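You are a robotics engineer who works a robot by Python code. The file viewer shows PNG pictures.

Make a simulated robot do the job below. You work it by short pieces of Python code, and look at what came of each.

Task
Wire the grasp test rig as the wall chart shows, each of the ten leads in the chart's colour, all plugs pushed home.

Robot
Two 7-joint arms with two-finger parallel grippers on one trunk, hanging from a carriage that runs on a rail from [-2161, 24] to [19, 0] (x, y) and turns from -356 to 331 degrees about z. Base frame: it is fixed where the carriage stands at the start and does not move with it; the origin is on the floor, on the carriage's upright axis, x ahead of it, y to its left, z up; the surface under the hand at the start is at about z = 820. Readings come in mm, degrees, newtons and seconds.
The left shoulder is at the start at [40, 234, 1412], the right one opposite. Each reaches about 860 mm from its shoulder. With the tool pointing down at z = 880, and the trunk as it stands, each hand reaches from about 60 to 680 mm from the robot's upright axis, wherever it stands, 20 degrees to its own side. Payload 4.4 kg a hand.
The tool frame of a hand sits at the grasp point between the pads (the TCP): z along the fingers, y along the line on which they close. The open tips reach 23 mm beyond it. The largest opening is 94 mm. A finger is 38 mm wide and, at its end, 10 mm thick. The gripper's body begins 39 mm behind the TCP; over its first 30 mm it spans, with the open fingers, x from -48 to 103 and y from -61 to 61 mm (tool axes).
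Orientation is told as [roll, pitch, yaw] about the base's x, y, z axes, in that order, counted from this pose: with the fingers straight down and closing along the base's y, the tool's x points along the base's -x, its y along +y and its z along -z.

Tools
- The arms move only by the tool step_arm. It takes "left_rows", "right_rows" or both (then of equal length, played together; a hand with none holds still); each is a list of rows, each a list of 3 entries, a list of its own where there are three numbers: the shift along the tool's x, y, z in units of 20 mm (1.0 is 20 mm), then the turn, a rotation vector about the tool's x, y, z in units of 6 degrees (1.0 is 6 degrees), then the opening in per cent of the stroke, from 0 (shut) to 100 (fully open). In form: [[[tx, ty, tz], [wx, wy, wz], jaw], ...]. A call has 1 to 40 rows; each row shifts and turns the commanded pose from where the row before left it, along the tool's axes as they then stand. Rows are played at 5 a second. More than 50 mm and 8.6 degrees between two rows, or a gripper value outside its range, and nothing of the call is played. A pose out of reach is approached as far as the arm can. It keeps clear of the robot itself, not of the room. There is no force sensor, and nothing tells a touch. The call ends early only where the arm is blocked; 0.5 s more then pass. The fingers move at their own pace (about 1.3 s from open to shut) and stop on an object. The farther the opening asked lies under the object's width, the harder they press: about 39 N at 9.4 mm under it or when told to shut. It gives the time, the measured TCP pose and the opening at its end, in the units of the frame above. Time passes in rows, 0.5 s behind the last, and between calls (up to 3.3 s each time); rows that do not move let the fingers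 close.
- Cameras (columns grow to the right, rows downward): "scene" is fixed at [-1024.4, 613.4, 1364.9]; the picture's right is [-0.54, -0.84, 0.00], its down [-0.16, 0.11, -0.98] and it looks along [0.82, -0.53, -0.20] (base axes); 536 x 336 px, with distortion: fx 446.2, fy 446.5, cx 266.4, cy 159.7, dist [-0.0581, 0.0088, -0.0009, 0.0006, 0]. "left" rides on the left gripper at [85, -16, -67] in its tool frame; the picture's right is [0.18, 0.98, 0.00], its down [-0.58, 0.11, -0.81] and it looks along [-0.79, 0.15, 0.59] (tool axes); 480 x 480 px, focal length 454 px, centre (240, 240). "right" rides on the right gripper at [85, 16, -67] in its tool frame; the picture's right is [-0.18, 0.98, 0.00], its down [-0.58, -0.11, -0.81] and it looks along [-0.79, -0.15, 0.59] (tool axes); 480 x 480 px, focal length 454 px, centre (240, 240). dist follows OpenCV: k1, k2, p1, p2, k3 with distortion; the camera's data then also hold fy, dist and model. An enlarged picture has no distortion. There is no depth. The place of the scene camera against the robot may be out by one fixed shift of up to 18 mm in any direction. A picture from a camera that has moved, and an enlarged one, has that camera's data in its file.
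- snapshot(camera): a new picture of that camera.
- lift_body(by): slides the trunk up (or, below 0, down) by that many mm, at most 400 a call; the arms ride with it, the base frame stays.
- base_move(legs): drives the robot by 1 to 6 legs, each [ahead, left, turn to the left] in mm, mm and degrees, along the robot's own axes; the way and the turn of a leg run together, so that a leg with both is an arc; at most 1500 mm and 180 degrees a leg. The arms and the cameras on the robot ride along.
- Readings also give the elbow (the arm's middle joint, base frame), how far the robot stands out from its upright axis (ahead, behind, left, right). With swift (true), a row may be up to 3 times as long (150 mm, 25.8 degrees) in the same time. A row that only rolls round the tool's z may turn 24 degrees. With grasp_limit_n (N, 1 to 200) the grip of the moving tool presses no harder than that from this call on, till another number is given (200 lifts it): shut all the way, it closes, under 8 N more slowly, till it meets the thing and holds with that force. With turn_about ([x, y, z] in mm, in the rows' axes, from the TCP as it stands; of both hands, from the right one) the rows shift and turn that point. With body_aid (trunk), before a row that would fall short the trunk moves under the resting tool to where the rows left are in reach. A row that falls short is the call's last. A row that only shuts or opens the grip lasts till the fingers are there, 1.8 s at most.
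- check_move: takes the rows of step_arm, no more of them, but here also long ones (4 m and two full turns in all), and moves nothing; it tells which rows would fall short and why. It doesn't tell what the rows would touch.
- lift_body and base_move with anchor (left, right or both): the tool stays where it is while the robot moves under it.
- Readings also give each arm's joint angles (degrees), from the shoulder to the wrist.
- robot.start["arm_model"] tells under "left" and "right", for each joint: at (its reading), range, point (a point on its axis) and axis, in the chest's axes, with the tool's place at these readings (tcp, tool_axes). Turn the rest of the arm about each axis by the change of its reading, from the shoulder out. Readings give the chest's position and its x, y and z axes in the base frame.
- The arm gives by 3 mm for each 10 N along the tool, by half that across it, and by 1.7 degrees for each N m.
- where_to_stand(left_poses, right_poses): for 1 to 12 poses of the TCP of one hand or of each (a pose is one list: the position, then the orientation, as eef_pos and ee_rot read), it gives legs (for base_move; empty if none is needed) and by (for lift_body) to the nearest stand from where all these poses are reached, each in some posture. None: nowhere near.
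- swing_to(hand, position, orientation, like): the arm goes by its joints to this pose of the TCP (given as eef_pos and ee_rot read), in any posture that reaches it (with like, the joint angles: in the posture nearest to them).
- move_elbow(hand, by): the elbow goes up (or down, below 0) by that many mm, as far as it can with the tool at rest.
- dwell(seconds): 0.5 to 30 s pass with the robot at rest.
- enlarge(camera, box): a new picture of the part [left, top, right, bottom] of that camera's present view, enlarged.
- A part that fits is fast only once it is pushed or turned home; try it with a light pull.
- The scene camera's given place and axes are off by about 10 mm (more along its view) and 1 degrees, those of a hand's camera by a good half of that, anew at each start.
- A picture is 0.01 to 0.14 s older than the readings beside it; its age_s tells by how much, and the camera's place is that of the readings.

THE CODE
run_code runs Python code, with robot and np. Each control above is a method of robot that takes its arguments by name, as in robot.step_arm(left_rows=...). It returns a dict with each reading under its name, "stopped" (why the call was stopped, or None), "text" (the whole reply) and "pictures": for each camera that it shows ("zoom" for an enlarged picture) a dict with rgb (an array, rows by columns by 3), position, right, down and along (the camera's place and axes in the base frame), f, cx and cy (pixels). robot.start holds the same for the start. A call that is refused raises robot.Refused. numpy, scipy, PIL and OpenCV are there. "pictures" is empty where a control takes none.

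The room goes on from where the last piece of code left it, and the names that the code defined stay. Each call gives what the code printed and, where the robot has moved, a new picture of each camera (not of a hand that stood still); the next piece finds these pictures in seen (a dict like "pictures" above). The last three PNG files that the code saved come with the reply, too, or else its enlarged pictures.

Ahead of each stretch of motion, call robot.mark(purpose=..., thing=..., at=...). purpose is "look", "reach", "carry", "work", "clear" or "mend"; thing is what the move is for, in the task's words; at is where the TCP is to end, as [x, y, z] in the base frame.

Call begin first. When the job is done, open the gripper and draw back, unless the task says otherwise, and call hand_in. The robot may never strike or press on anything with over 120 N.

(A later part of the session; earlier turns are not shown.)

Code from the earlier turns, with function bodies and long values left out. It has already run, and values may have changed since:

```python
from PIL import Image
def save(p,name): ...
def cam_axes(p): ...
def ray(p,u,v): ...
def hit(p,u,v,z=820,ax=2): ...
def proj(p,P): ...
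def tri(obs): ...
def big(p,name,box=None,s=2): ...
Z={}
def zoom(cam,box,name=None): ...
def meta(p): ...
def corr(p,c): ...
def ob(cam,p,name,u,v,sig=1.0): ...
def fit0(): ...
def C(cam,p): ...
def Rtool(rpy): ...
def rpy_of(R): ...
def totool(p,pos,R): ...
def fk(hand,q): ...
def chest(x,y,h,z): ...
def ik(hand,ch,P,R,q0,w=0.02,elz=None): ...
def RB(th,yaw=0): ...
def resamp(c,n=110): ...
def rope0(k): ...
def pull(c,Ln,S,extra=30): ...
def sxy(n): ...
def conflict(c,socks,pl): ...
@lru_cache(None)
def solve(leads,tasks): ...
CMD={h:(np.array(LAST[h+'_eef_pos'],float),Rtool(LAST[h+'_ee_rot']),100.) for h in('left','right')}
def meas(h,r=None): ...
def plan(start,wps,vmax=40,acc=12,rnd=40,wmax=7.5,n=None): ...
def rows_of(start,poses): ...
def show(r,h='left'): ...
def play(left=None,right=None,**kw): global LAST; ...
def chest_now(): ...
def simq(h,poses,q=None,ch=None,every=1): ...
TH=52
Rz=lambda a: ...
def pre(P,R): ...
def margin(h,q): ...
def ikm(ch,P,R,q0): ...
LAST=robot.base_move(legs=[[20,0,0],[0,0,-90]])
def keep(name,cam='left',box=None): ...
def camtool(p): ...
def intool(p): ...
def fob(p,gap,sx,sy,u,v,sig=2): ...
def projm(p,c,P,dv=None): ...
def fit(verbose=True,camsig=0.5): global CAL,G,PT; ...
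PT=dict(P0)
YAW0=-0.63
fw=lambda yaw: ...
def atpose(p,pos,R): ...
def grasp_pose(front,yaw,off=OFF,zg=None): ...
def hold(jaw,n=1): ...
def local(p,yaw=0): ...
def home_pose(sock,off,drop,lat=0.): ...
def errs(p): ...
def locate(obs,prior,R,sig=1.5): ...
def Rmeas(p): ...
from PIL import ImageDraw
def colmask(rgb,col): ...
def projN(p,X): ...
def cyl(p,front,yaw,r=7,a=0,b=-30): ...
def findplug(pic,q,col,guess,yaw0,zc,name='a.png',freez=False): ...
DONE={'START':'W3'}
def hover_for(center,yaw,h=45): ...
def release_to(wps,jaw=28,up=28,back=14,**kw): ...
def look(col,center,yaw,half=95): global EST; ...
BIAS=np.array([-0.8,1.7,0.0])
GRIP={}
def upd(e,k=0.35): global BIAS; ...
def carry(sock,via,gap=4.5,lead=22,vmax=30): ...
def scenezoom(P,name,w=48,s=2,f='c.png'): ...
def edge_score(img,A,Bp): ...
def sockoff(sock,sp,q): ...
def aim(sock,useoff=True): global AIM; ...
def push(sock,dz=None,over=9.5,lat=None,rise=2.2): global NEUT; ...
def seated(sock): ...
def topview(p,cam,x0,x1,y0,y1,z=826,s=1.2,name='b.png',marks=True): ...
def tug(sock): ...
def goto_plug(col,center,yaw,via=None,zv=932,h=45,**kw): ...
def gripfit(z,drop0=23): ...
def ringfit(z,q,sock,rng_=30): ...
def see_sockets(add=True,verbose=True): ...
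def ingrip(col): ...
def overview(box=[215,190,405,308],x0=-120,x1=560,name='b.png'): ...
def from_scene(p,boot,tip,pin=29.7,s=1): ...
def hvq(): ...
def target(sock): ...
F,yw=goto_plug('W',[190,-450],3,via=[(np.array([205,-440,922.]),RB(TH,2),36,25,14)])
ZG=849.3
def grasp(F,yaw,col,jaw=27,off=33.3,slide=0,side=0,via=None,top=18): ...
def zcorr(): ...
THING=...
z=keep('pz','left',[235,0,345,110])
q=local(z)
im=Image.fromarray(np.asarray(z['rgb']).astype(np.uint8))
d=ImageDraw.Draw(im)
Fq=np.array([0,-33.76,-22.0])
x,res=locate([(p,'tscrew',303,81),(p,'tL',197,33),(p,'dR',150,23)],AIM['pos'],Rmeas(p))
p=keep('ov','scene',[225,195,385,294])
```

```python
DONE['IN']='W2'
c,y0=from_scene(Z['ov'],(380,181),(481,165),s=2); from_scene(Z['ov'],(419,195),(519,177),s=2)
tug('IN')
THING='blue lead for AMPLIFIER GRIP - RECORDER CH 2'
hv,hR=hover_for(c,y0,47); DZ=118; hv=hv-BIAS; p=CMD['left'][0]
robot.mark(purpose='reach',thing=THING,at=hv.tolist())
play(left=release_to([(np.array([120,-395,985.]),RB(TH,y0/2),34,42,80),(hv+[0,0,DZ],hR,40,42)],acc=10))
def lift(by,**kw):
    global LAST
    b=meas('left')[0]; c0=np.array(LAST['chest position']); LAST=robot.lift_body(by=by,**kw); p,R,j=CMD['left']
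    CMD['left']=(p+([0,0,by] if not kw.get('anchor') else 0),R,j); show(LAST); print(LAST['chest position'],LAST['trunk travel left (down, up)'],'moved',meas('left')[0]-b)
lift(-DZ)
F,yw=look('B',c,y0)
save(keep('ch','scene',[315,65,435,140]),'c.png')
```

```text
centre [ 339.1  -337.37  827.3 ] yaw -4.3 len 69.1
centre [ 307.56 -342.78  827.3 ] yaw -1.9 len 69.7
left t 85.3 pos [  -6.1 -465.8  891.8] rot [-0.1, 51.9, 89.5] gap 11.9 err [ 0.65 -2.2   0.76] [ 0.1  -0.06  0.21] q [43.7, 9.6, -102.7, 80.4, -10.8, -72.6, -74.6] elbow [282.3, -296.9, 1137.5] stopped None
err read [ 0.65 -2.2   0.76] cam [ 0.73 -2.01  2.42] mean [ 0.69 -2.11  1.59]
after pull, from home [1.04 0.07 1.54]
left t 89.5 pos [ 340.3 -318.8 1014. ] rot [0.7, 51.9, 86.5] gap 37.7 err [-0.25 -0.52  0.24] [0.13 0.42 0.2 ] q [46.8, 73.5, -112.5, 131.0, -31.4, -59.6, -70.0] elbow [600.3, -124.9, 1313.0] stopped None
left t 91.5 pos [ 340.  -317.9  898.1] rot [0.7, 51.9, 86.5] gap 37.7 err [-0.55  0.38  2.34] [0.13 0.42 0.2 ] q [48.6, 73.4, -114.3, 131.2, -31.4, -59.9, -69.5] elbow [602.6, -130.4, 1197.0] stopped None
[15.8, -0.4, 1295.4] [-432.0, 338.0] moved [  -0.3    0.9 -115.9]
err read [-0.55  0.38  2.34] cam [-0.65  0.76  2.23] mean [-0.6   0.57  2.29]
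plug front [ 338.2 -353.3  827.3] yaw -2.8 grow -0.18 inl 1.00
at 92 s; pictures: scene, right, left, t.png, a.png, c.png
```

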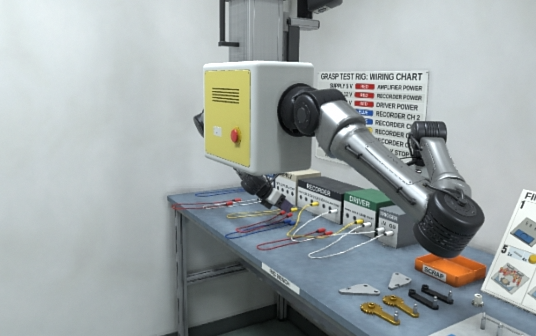

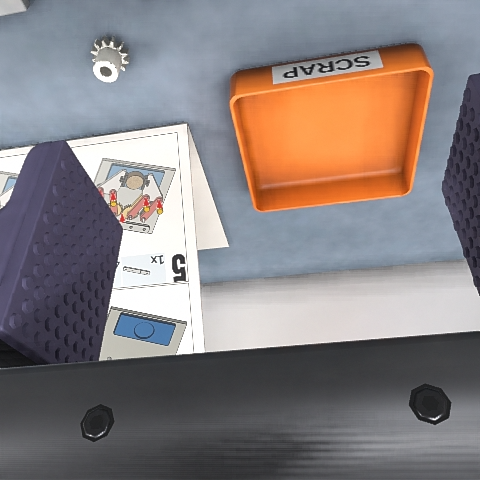

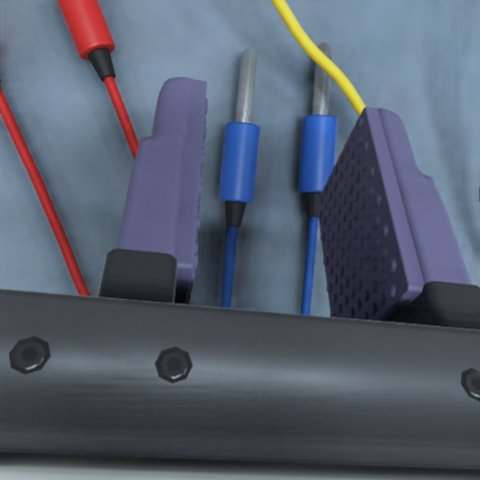

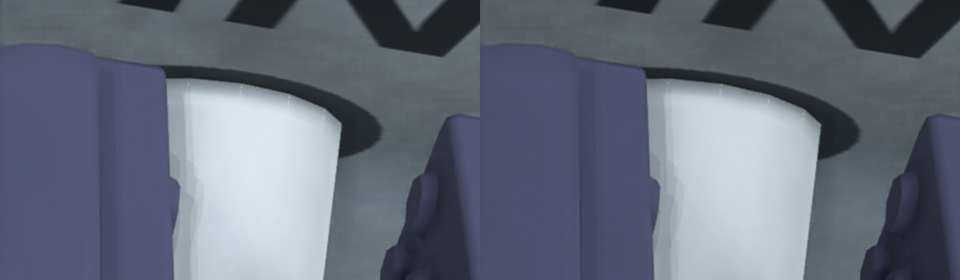

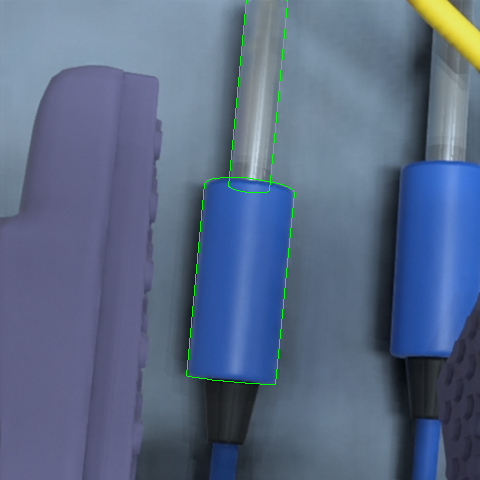

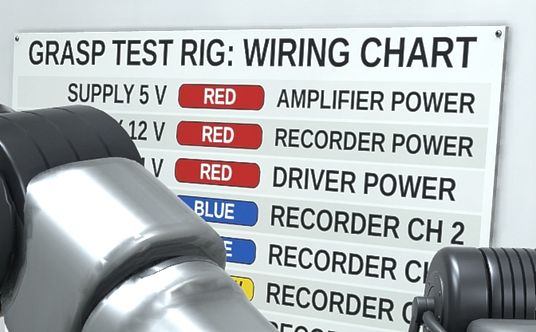

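```python
BIAS=BIAS+[0,0,1.2]
ok=grasp(F+[1.0,0,0],yw,'B',jaw=24); print(ok)
p0,R0_,_=CMD['left']; R=RB(TH,YAW0); T=target('GRIP')-40*fw(YAW0)+[0,0,28]-BIAS
lp=plan(CMD['left'],[(p0+[22,8,70],RB(TH,-2),0,24,35),(np.array([600,-385,930.]),R,0,32,80),(T,R,0,28)],acc=8,vmax=32)
print(len(lp)); simq('left',lp,every=4)
print(robot.check_move(left_rows=rows_of(CMD['left'],lp+[(target('GRIP')+10*fw(YAW0),R,0)]))['text'])
```

```text
left t 93.6 pos [ 341.6 -319.7  850.3] rot [0.3, 52.0, 87.5] gap 12.3 err [0.61 1.56 2.93] [0.01 0.18 0.08] q [44.1, 68.1, -113.9, 123.2, -35.2, -60.7, -64.1] elbow [586.0, -142.0, 1166.0] stopped None
err read [0.61 1.56 2.93] cam [0.21 2.09 4.85] mean [0.41 1.82 3.89]
{'off': 33.84, 'drop': 22.8, 'col': 'B', 'pin': 29.7, 'gap': 12.3, 'side': 19.3}
True
21
0 [ 342. -321.  851.] [  44.   68. -114.  123.  -35.  -61.  -64.] 0.0 [ 588. -144. 1168.]
4 [ 379. -319.  915.] [  49.   80. -113.  132.  -31.  -55.  -69.] 0.0 [ 615.  -99. 1227.]
8 [ 496. -354.  924.] [  54.   90. -109.  119.  -34.  -32.  -61.] 0.0 [ 625.  -53. 1271.]
12 [ 613. -389.  928.] [  58.   91. -108.   99.  -60.  -14.  -32.] 0.1 [ 626.  -49. 1276.]
16 [ 717. -420.  922.] [  66.   85. -116.   74. -135.  -17.   47.] 0.1 [ 621.  -87. 1258.]
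20 [ 774. -436.  919.] [  67.   77. -122.   54. -143.  -29.   63.] 0.0 [ 610. -131. 1238.]
every row is in reach
at 94 s; pictures: scene, left, b.png
```

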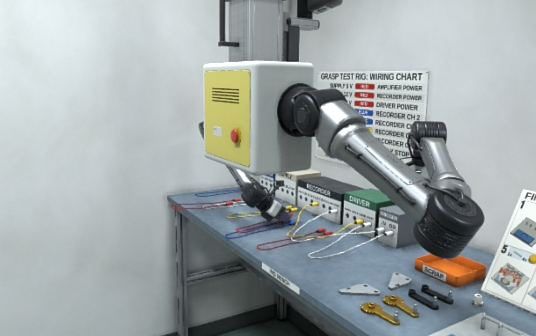

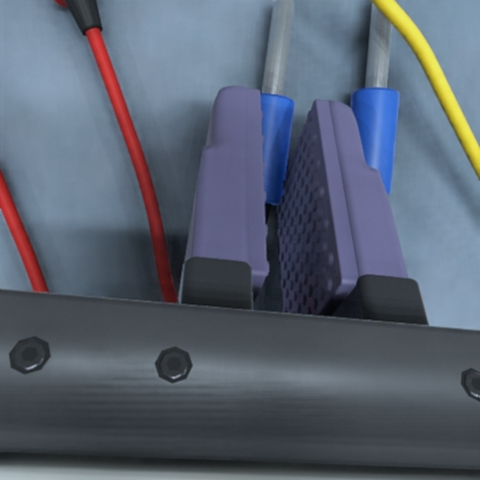

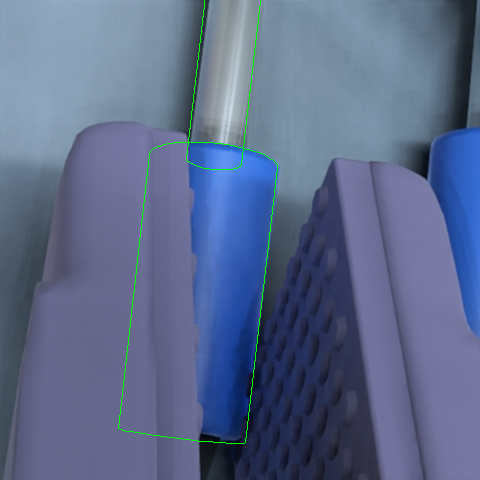

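```python
THING='blue lead plug'
robot.mark(purpose='carry',thing='blue lead plug to AMPLIFIER GRIP',at=T.tolist())
play(left=lp); p=keep('m2'); e=errs(p); print(LAST['chest position'])
o=see_sockets(); print(ingrip('B'))
p=keep('ov','scene',[165,165,345,277]); big(p,'c.png',s=2)
```

```text
left t 98.4 pos [ 775.2 -435.8  918.5] rot [0.6, 51.8, 90.0] gap 12.2 err [ 1.44  0.69 -0.3 ] [0.2  0.37 0.16] q [63.5, 77.4, -117.5, 53.8, -146.6, -28.4, 65.4] elbow [607.3, -128.3, 1236.1] stopped None
err read [ 1.44  0.69 -0.3 ] cam [0.62 1.86 1.06] mean [1.03 1.27 0.38]
[16.4, -0.2, 1296.8]
GRIP offset px [1.5 8.5] score 29 scale 1.01
SLIP offset px [2.  7.5] score 69 scale 1.01
err read [ 1.44  0.69 -0.3 ] cam [0.62 1.86 1.06] mean [1.03 1.27 0.38]
{'off': 34.0, 'drop': 22.65, 'col': 'B', 'pin': 29.7, 'gap': 12.2, 'side': 19.7}
True
at 98 s; pictures: scene, left, b.png, c.png
```

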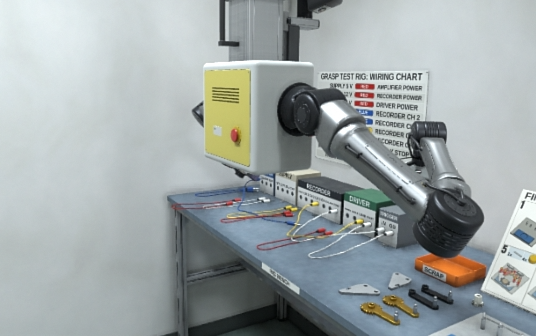

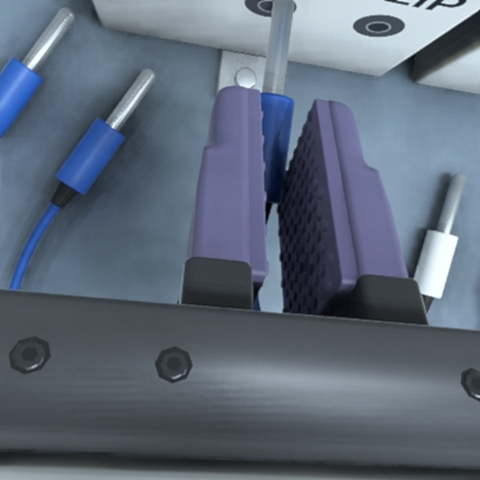

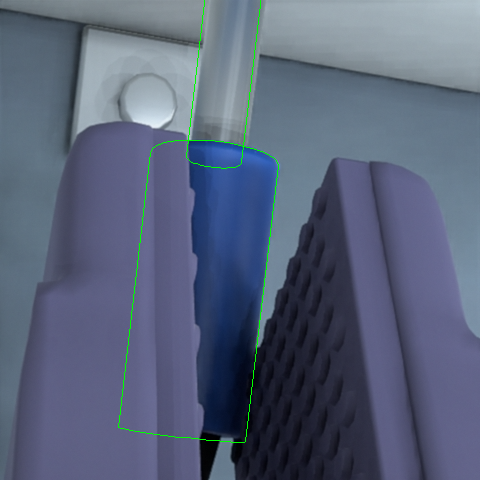

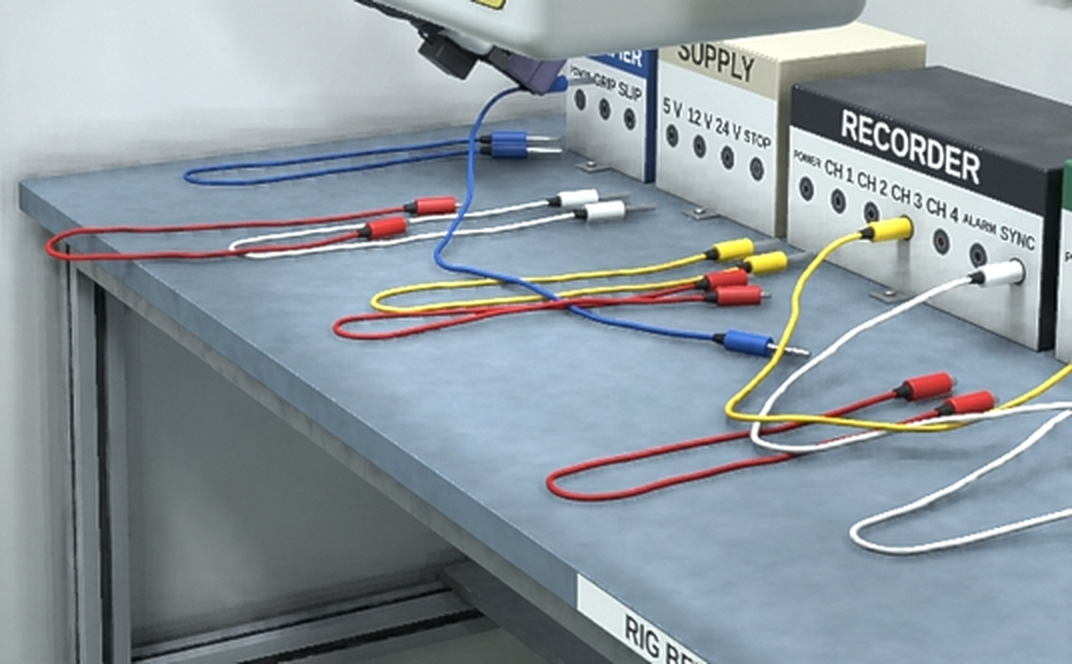

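```python
ob('left',Z['m2'],'ascrew',245.5,77,0.8); ob('left',Z['m2'],'aR',380,77,1); ob('left',Z['m2'],'aL',102,24,1); ob('left',Z['m2'],'sL',414,79,1)
fit(camsig=0.8); print([ (k,PT[k].round(1).tolist()) for k in('APOW','GRIP','V5','RPOW','DPOW')])
BIAS=0.5*BIAS+0.5*e; print(BIAS)
def settle(sock):
    T=target(sock)-(GRIP['pin']+4.5)*fw(YAW0)-BIAS; R=RB(TH,YAW0)
    robot.mark(purpose='carry',thing=THING+' to '+sock,at=T.tolist())
    play(left=plan(CMD['left'],[(T-3*fw(YAW0)+[0,0,2],R,0,14,3),(T,R,0,6)],acc=8)); aim(sock); print('zcorr',zcorr())
settle('GRIP')
```

```text
cost 34.6 scene [  6.31  -7.77 -11.54   1.02  -1.    -0.72] 
left [-7.34  1.3  -1.48 -0.9  -0.36 -0.09] [0.38 0.57 0.75 0.23 0.16 0.11] 
G [ 820.46  869.54 -504.07   -1.17   39.99    0.83   18.56   22.85  812.62  668.4   483.32  178.05   -7.41    0.19   -0.29   -0.1    -0.05    0.25] 
sd [1.05 0.97 0.93 0.18 0.11 0.17 0.21 0.3  0.83 0.82 0.68 0.64 0.65 0.94 0.79 0.76 0.86 0.89]
views [[-0.19  0.31  0.5  -0.02 -0.01  0.01]
 [ 0.16 -0.28 -0.1   0.01  0.   -0.02]
 [-0.26  0.19  0.16 -0.02 -0.   -0.01]
 [-0.13  0.02  0.04  0.   -0.01  0.01]
 [ 0.13 -0.28 -0.01  0.03  0.01  0.01]
 [ 0.03 -0.02 -0.13  0.    0.01  0.01]
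 [-0.02 -0.11 -0.1  -0.01 -0.   -0.01]]
[]
[('APOW', [812.6, -508.7, 869.5]), ('GRIP', [772.6, -508.2, 869.5]), ('V5', [668.4, -507.5, 869.5]), ('RPOW', [483.3, -505.1, 869.5]), ('DPOW', [178.0, -501.5, 869.5])]
[0.44 1.24 1.16]
left t 99.5 pos [ 772.2 -441.3  892. ] rot [0.6, 51.8, 90.0] gap 12.2 err [-0.74  0.39  0.51] [0.2  0.37 0.16] q [57.7, 72.9, -115.8, 47.9, -141.0, -30.9, 62.5] elbow [599.6, -147.9, 1211.8] stopped None
err read [-0.74  0.39  0.51] cam [-0.57  1.7   1.15] mean [-0.65  1.05  0.83]
aim lat -1.09 togo 33.99 dz(read) -0.33 dz(scene) -1.88 tilt -0.9 ring offset [0.   0.25] 67
zcorr -1.9496079541675233
at 100 s; pictures: scene, left, c.png
```

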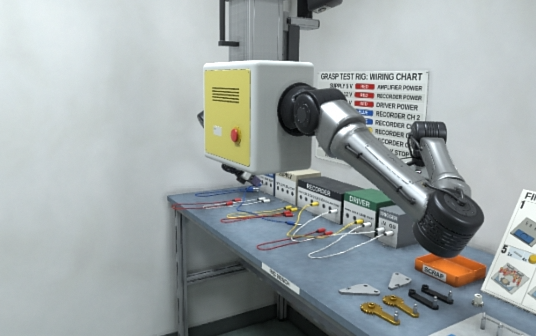

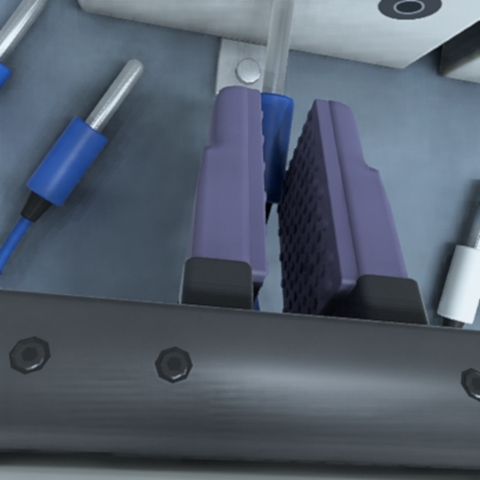

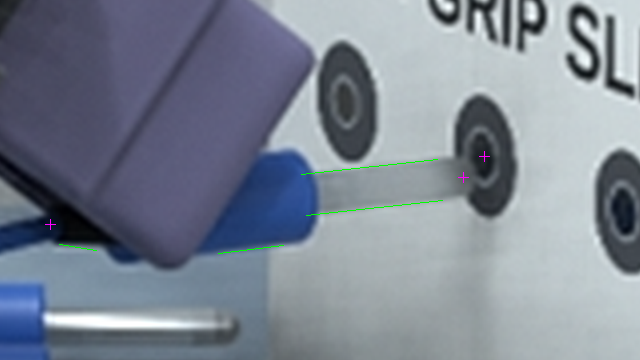

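```python
push('GRIP',dz=-1.8,over=6)
```

```text
left t 101.9 pos [ 774.4 -474.3  893.4] rot [0.5, 51.9, 89.6] gap 11.4 err [ 0.81  7.4  -1.86] [ 0.99  0.3  -0.17] q [59.1, 66.7, -118.6, 38.0, -143.9, -34.0, 69.5] elbow [585.1, -176.8, 1195.5] stopped None
err read [ 0.81  7.4  -1.86] cam [ 0.17  7.86 -1.01] mean [ 0.49  7.63 -1.43]
from home [1.08 0.58 1.18] give 6.6
at 102 s; pictures: scene, left, a.png, c.png
```

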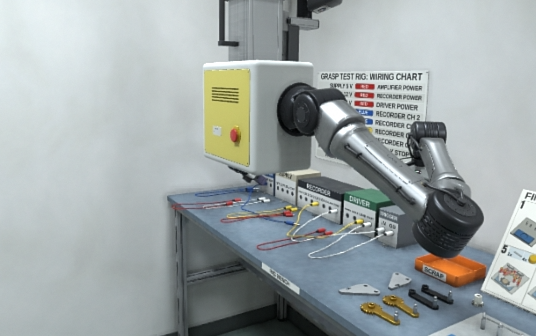

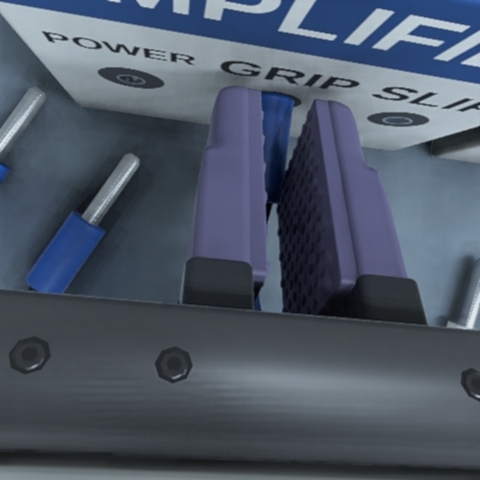

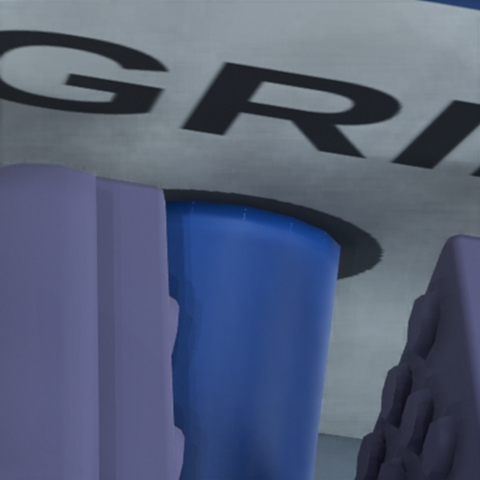

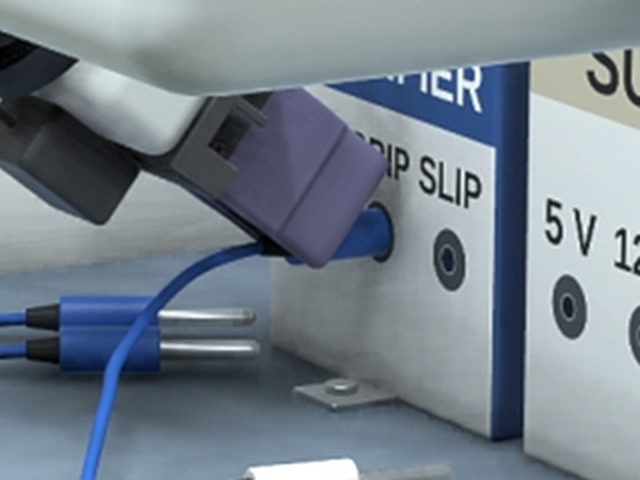

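```python
DONE['GRIP']='B2'
p=keep('ov','scene',[215,185,335,260]); big(p,'a.png',s=2)
p2=keep('ov2','scene',[165,165,385,302]); topview(p2,'scene',60,940,-520,-20,name='b.png',s=1.1)
```

```text
at 102 s; pictures: a.png, b.png
```

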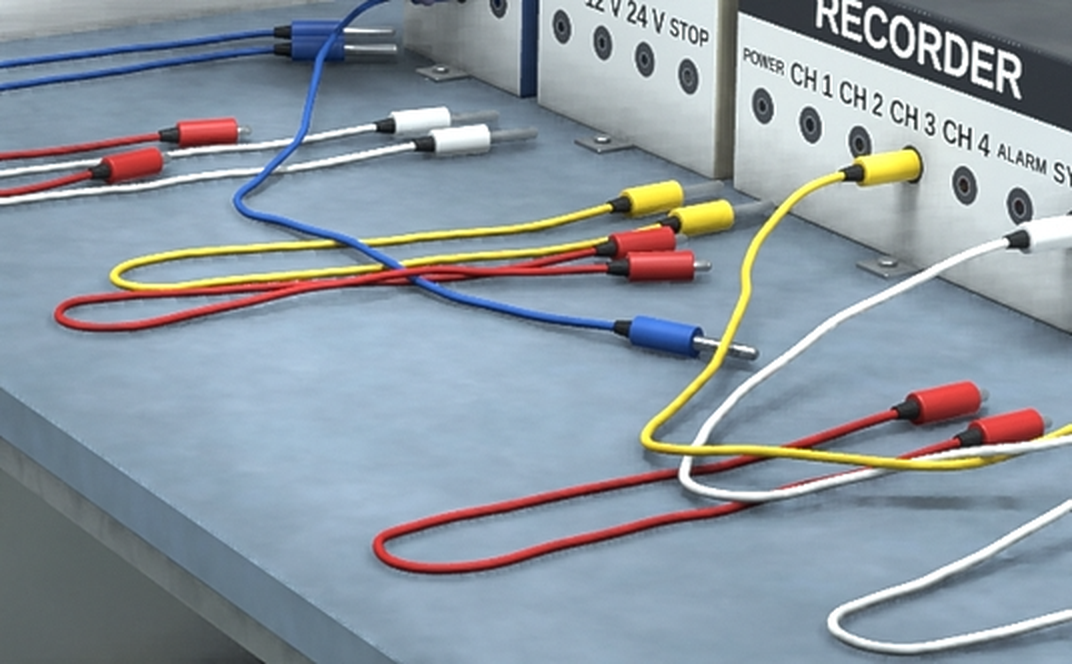

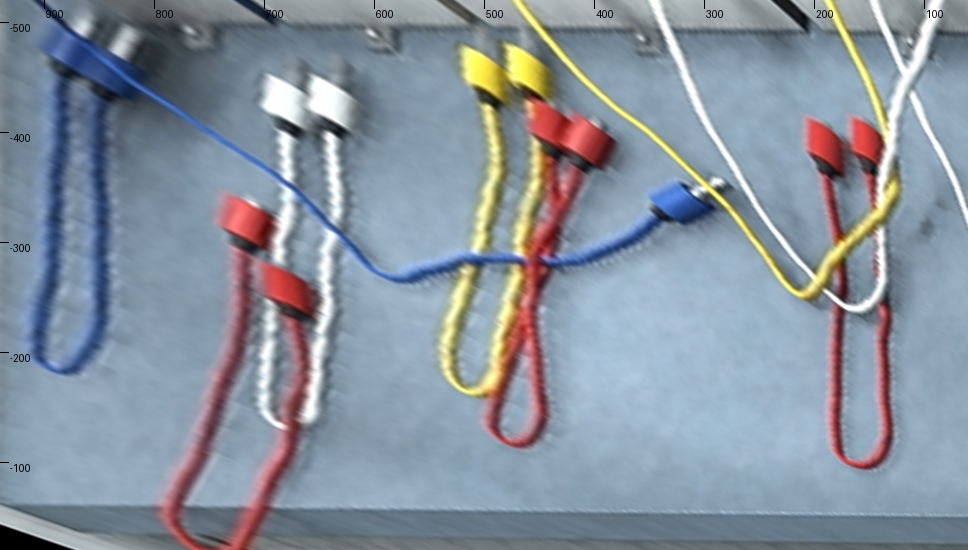

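```python
p=keep('ovz','scene',[240,203,305,243]); big(p,'a.png',s=2)
c,y0=from_scene(Z['ov'],(616,327),(759,354),s=2)
from_scene(Z['ov'],(598,249),(690,236),s=2); from_scene(Z['ov'],(610,268),(711,265),s=2)
```

```text
centre [ 316.8 -333.3  827.3] yaw -61.9 len 69.9
centre [ 437.09 -403.82  827.3 ] yaw -5.2 len 49.7
centre [ 401.59 -390.07  827.3 ] yaw -24.4 len 47.5
at 102 s; pictures: a.png
```

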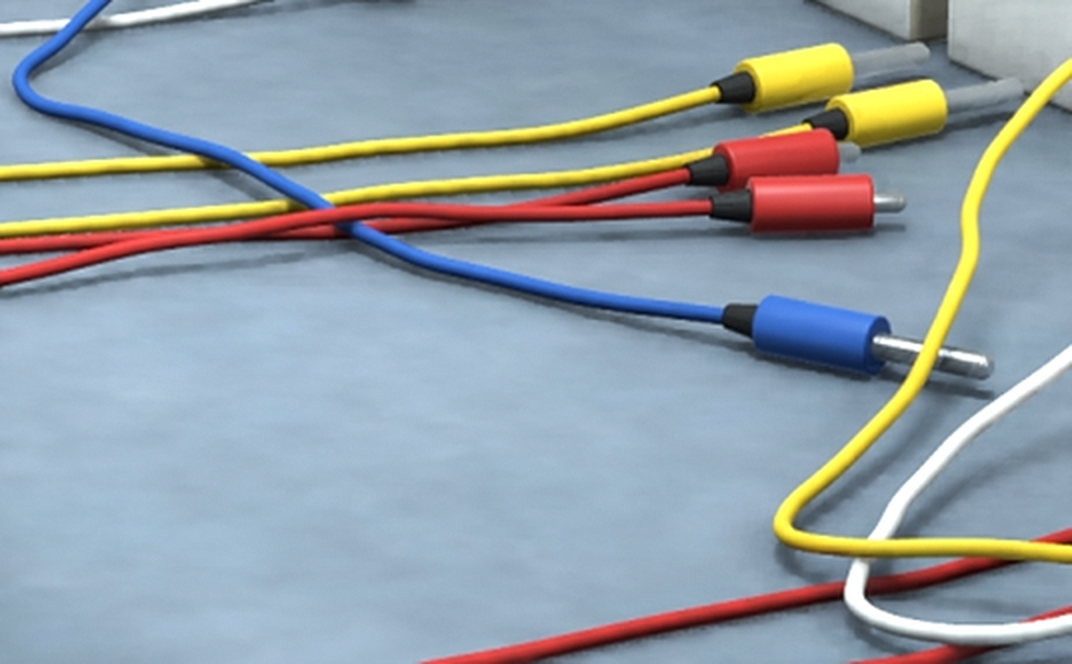

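```python
c,y0=from_scene(Z['ov'],(415,146),(536,132),s=2)
tug('GRIP')
THING='white lead for RECORDER ALARM - SUPPLY STOP'
F,yw=goto_plug('W',c,y0,zv=925)
```

```text
centre [ 632.  -421.1  827.3] yaw -6.9 len 69.1
left t 102.7 pos [ 773.3 -475.5  893.7] rot [-0.3, 51.9, 89.5] gap 11.3 err [-0.38 -2.8   0.21] [ 0.1  -0.19  0.37] q [59.4, 67.9, -118.0, 40.6, -143.4, -32.0, 67.9] elbow [584.1, -171.0, 1197.7] stopped None
err read [-0.38 -2.8   0.21] cam [-1.58 -0.75  1.34] mean [-0.98 -1.78  0.78]
after pull, from home [-0.3   0.18  1.62]
left t 105.8 pos [ 636.5 -401.4  894. ] rot [0.1, 51.8, 83.4] gap 37.6 err [2.45 0.39 0.86] [0.21 0.04 0.22] q [54.2, 85.5, -107.4, 86.1, -108.8, -15.5, 15.1] elbow [624.2, -77.5, 1257.5] stopped None
err read [2.45 0.39 0.86] cam [2.41 0.93 1.22] mean [2.43 0.66 1.04]
plug front [ 630.84 -437.3   827.3 ] yaw -7.5 grow -0.58 inl 0.88
at 106 s; pictures: scene, left, t.png, a.png
```

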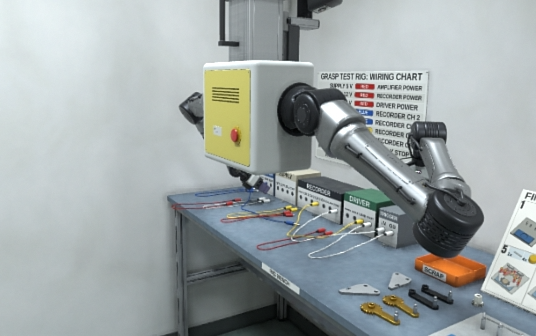

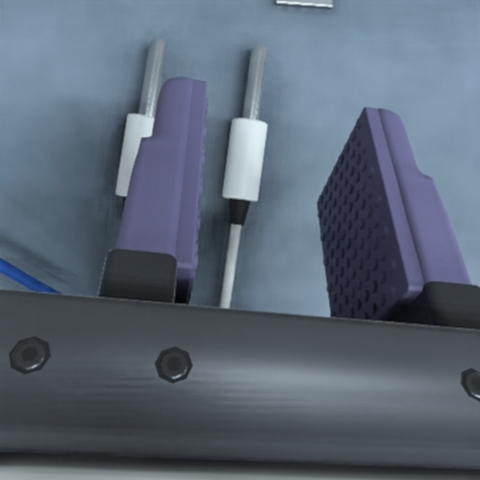

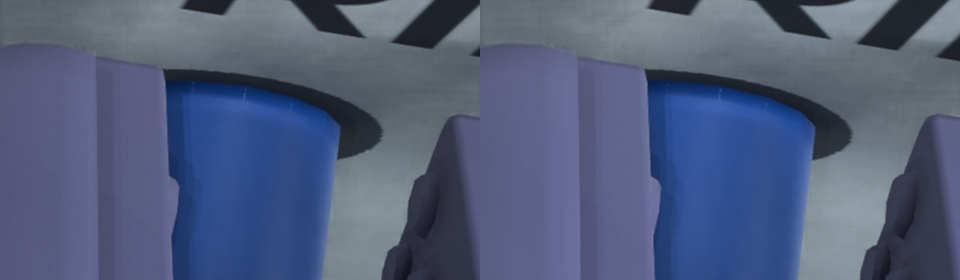

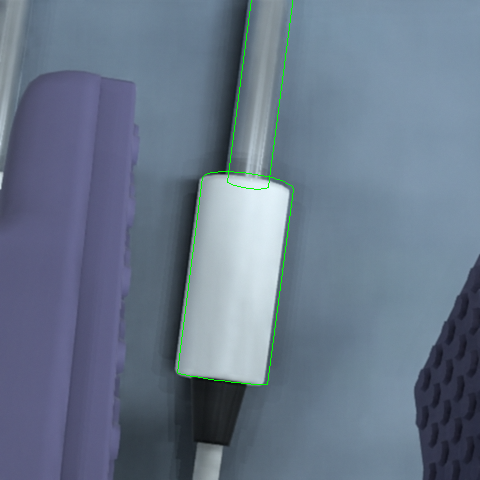

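```python
if grasp(F+[0.3,0,0],yw,'W',jaw=26):
    THING='white lead plug'; p0,R0_,_=CMD['left']
    carry('STOP',[(p0+[-12,-2,42],RB(TH,-5),0,22,25)],lead=20); print(zcorr())
```

```text
left t 107.8 pos [ 634.9 -404.3  849.3] rot [0.2, 51.9, 82.9] gap 12.4 err [0.53 1.02 1.12] [0.11 0.11 0.28] q [53.5, 78.9, -113.2, 78.7, -104.8, -22.0, 13.6] elbow [615.2, -109.1, 1228.3] stopped None
err read [0.53 1.02 1.12] cam [0.32 2.81 0.82] mean [0.42 1.92 0.97]
{'off': 33.12, 'drop': 21.45, 'col': 'W', 'pin': 29.7, 'gap': 12.4, 'side': 19.0}
left t 110.0 pos [ 547.4 -439.   890.8] rot [0.2, 51.8, 89.6] gap 12.4 err [-0.62  1.22  0.47] [0.2  0.12 0.07] q [59.1, 80.2, -109.8, 98.1, -36.2, -21.0, -52.9] elbow [615.8, -110.8, 1239.5] stopped None
err read [-0.62  1.22  0.47] cam [-0.93  1.03  0.59] mean [-0.78  1.13  0.53]
aim lat -1.91 togo 34.27 dz(read) -0.59 dz(scene) -0.79 tilt -0.9 ring offset [-0.25  0.75] 83
-1.1814173324150545
at 110 s; pictures: scene, left, b.png, c.png
```

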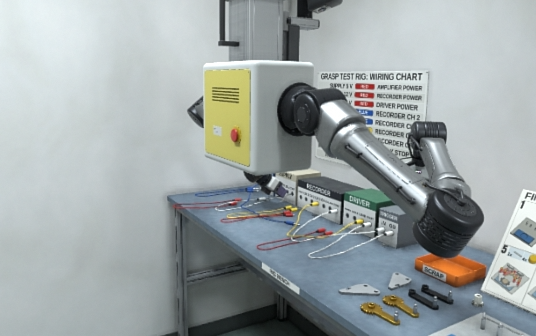

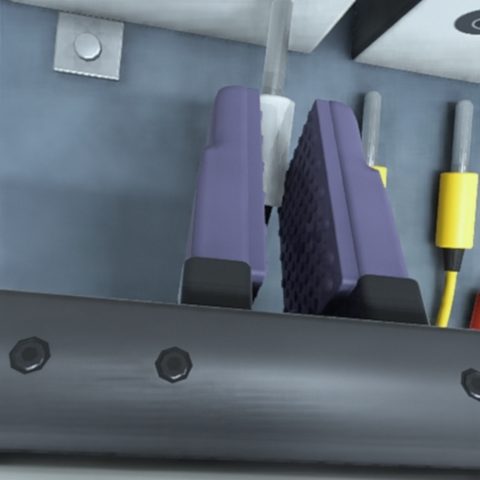

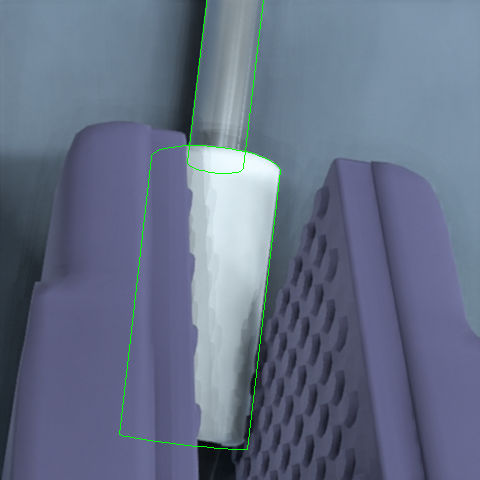

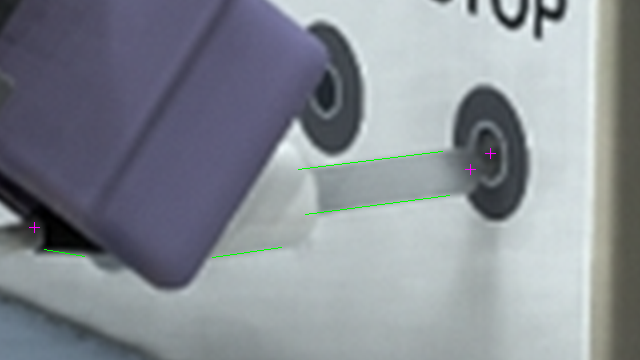

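```python
p=Z['aim']; x,res=locate([(p,'sscrew',88,46),(p,'sR',310,52),(p,'rL',352,62)],AIM['pos'],Rmeas(p)); d=x[:3]-AIM['pos']; print(d,res)
lat=AIM['lat']+0.5*(d[0]+0.25); print(lat)
if abs(d[0])<1.5: push('STOP',dz=-1.0,lat=lat*0.85,over=8)
p=keep('ov','scene',[225,190,325,252]); big(p,'c.png',s=2)
```

```text
[-0.38 -0.75 -2.04] [ 0.92  1.47 -3.35 -2.25  2.39  0.56]
-1.9770738539607597
left t 112.1 pos [ 549.  -471.9  891.8] rot [0.3, 51.7, 89.7] gap 12.1 err [-0.24 10.61 -1.74] [1.31 0.17 0.09] q [61.6, 76.6, -109.5, 93.1, -31.2, -18.0, -56.2] elbow [608.6, -131.3, 1230.4] stopped None
err read [-0.24 10.61 -1.74] cam [-1.24 10.62 -0.84] mean [-0.74 10.62 -1.29]
from home [-0.28  1.49  0.81] give 9.5
at 113 s; pictures: scene, left, a.png, c.png
```

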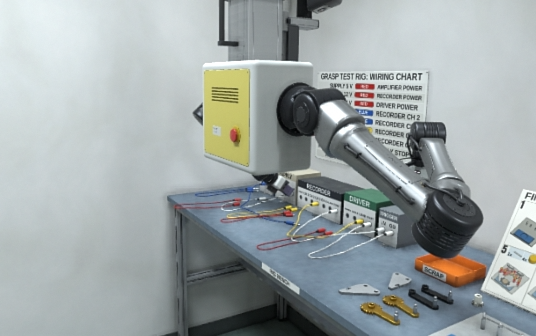

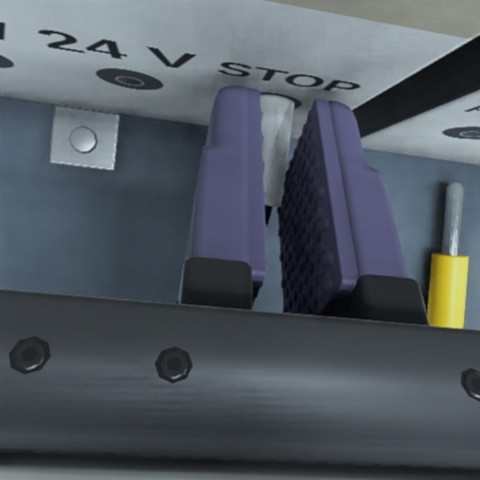

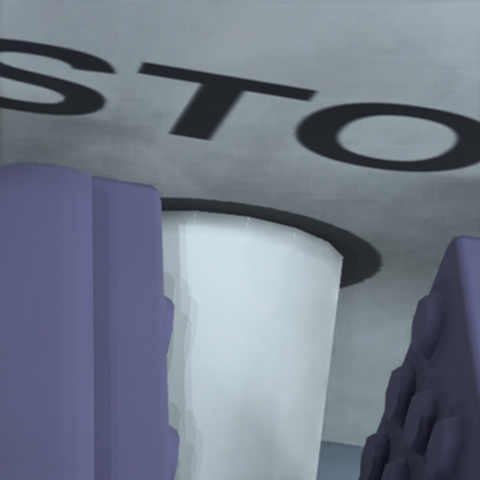

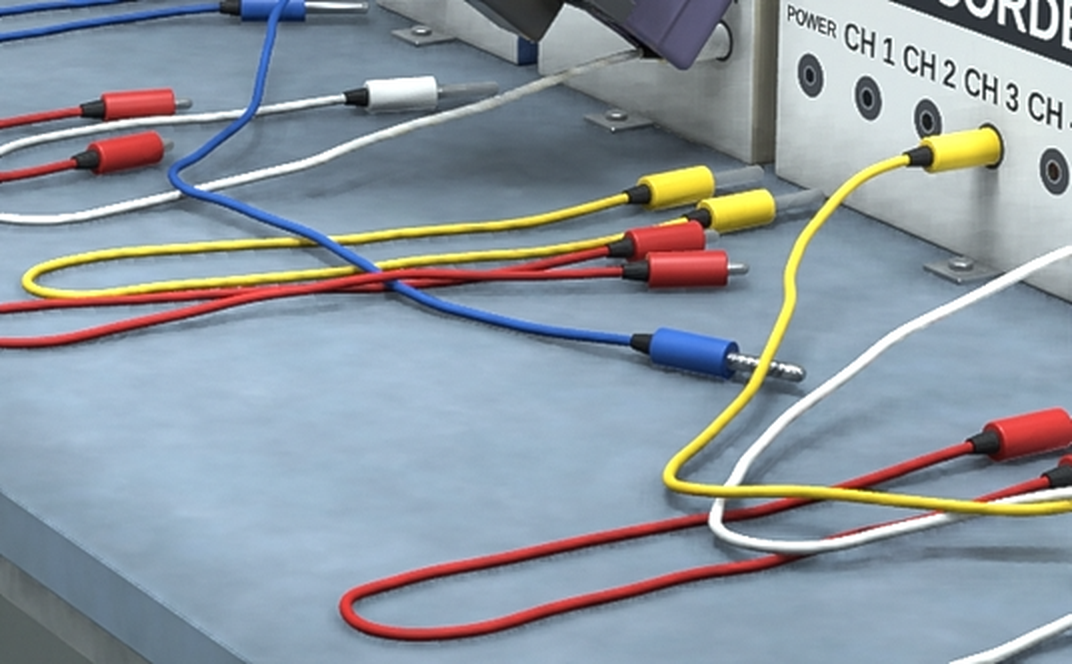

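```python
DONE['STOP']='W1'
c,y0=from_scene(Z['ov'],(623,272),(748,269),s=2)
tug('STOP')
THING='red lead for SUPPLY 12 V - RECORDER POWER'
F,yw=goto_plug('R',c,y0,zv=925)
```

```text
centre [ 400.77 -388.4   827.3 ] yaw -25.5 len 48.4
left t 113.7 pos [ 548.9 -471.7  892. ] rot [0.1, 51.9, 89.4] gap 12.1 err [-0.46 -0.19  0.47] [ 0.1   0.06 -0.05] q [60.8, 76.9, -109.0, 93.6, -32.1, -18.6, -55.7] elbow [608.4, -130.9, 1232.2] stopped None
err read [-0.46 -0.19  0.47] cam [-1.88 -1.21  2.26] mean [-1.17 -0.7   1.37]
after pull, from home [-0.59  1.17  1.45]
left t 117.0 pos [ 408.5 -372.3  896.4] rot [0.1, 51.9, 64.8] gap 36.8 err [-0.04 -1.55  3.22] [0.12 0.01 0.22] q [62.1, 81.0, -118.7, 115.8, -49.2, -21.3, -60.3] elbow [614.9, -102.7, 1241.1] stopped None
err read [-0.04 -1.55  3.22] cam [ 0.32 -0.54  3.49] mean [ 0.14 -1.04  3.36]
plug front [ 396.67 -403.97  827.3 ] yaw -23.9 grow -0.12 inl 1.00
at 117 s; pictures: scene, left, t.png, a.png
```

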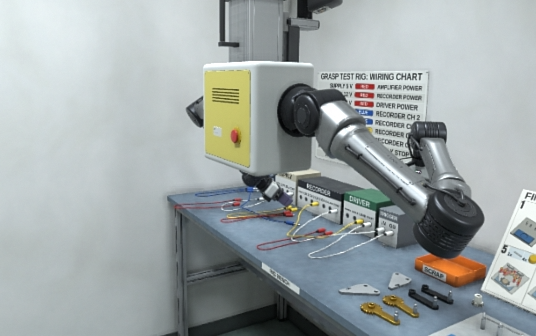

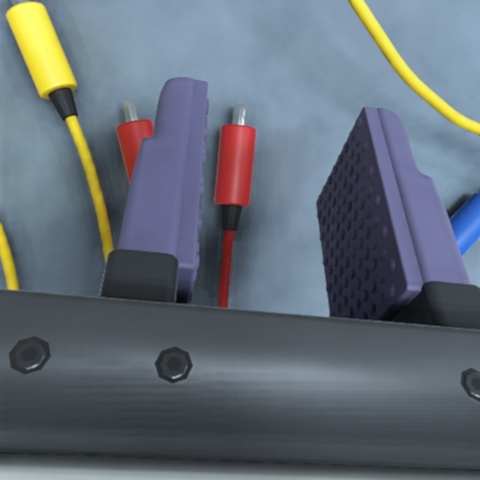

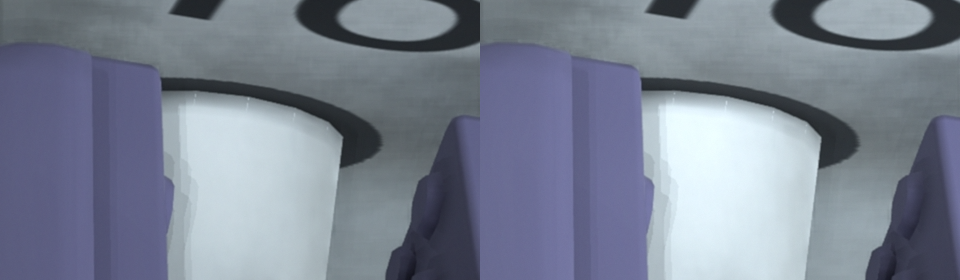

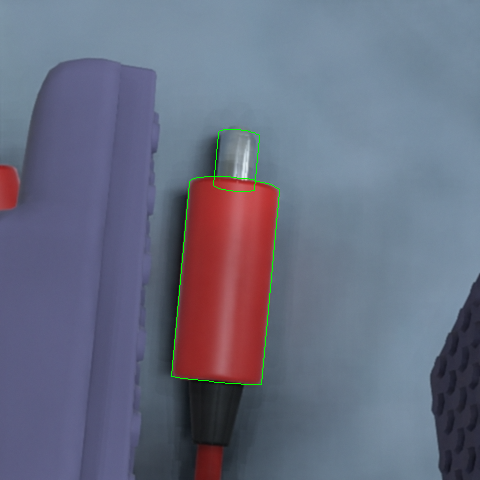

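```python
def ringcheck(sock):
    "socket centre against the plug's axis, from the hand camera (needs the ring in view)"
    p=keep('tmp'); q=atpose(p,AIM['pos'],Rmeas(p)); u,v=proj(q,PT[sock]); u0=int(np.clip(u-55,0,370)); v0=int(np.clip(v-45,0,370)); z=keep('rz','left',[u0,v0,u0+110,v0+110]); qz=atpose(z,AIM['pos'],Rmeas(p))
    uv,s_,k=ringfit(z,qz,sock); X=hit(qz,*uv,PT[sock][2]); save(z,'a.png')
    print('ring seen at',X-PT[sock],'score %.0f scale %.2f'%(s_,k),'-> lat %.2f togo %.2f'%(AIM['lat']-(X-PT[sock])[0],AIM['togo']-(X-PT[sock])[1])); return AIM['lat']-(X-PT[sock])[0]
if grasp(F,yw,'R',jaw=25):
    THING='red lead plug'; p0,R0_,_=CMD['left']
    carry('V12',[(p0+[16,0,78],RB(TH,-17),0,25,35),(np.array([615,-415,930.]),RB(TH,YAW0),0,32,35)],lead=22); print(zcorr()); lat=ringcheck('V12')
```

```text
left t 119.1 pos [ 409.8 -373.3  849.7] rot [0.0, 52.0, 66.3] gap 12.4 err [0.4  0.55 2.3 ] [0.   0.   0.24] q [55.0, 75.2, -116.8, 108.8, -57.8, -25.7, -50.5] elbow [608.5, -124.4, 1214.1] stopped None
err read [0.4  0.55 2.3 ] cam [ 0.67 -0.01  2.26] mean [0.54 0.27 2.28]
{'off': 33.2, 'drop': 21.9, 'col': 'R', 'pin': 8.5, 'gap': 12.4, 'side': 19.1}
left t 122.6 pos [ 628.3 -458.9  892.6] rot [0.2, 51.9, 89.6] gap 12.4 err [0.18 2.65 2.61] [0.1  0.12 0.07] q [64.3, 79.2, -114.3, 82.8, -76.8, -11.8, -9.6] elbow [611.6, -119.5, 1240.8] stopped None
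err read [0.18 2.65 2.61] cam [-0.57  3.26  2.41] mean [-0.2   2.95  2.51]
aim lat -1.01 togo 15.63 dz(read) 0.61 dz(scene) 1.01 tilt 0.0 ring offset [-0.25  1.  ] 68
-0.5855283236184086
ring seen at [-1.1   0.71  0.  ] score 57 scale 1.01 -> lat 0.09 togo 14.92
at 123 s; pictures: scene, left, b.png, c.png, a.png
```

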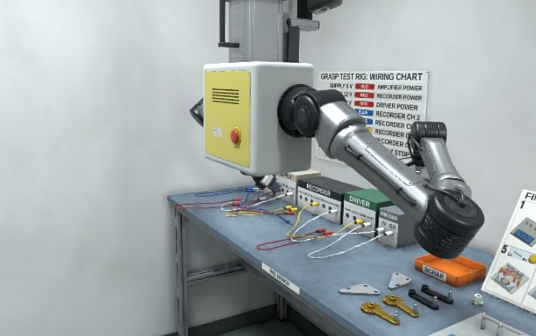

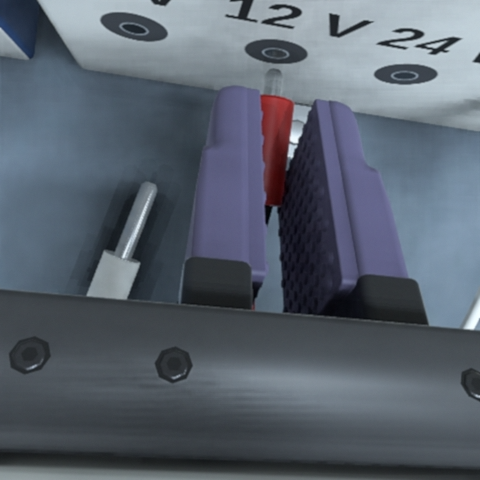

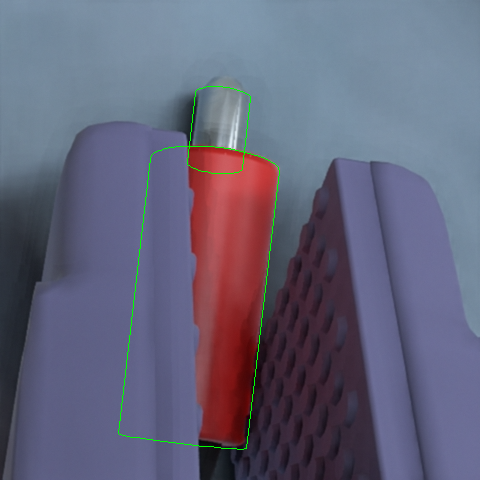

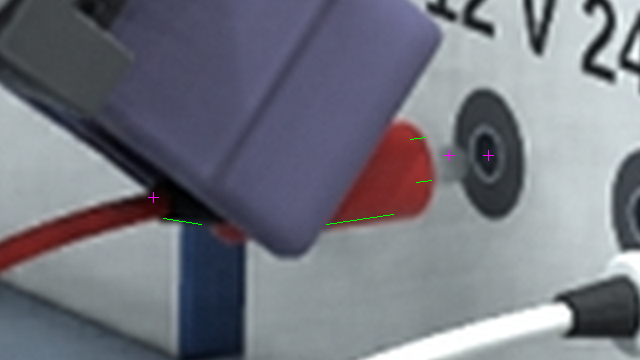

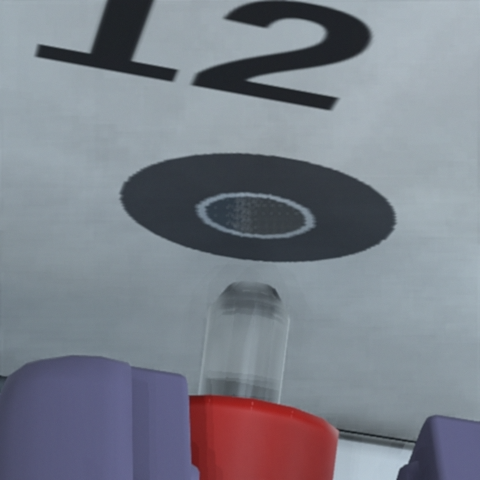

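```python
AIM['togo']=15.0
push('V12',dz=0.1,lat=-0.1,over=7.5,rise=2.0)
p=keep('ov','scene',[215,185,325,253]); big(p,'b.png',s=2)
```

```text
left t 124.2 pos [ 629.  -473.8  891.2] rot [0.3, 51.6, 89.7] gap 12.3 err [ 1.02 10.25 -0.67] [1.38 0.17 0.09] q [64.2, 77.2, -113.0, 80.2, -78.5, -10.2, -7.2] elbow [612.3, -129.9, 1235.7] stopped None
err read [ 1.02 10.25 -0.67] cam [ 0.17 11.05 -1.19] mean [ 0.6  10.65 -0.93]
from home [-0.2   0.84 -0.95] give 7.7
at 124 s; pictures: scene, left, a.png, c.png, b.png
```

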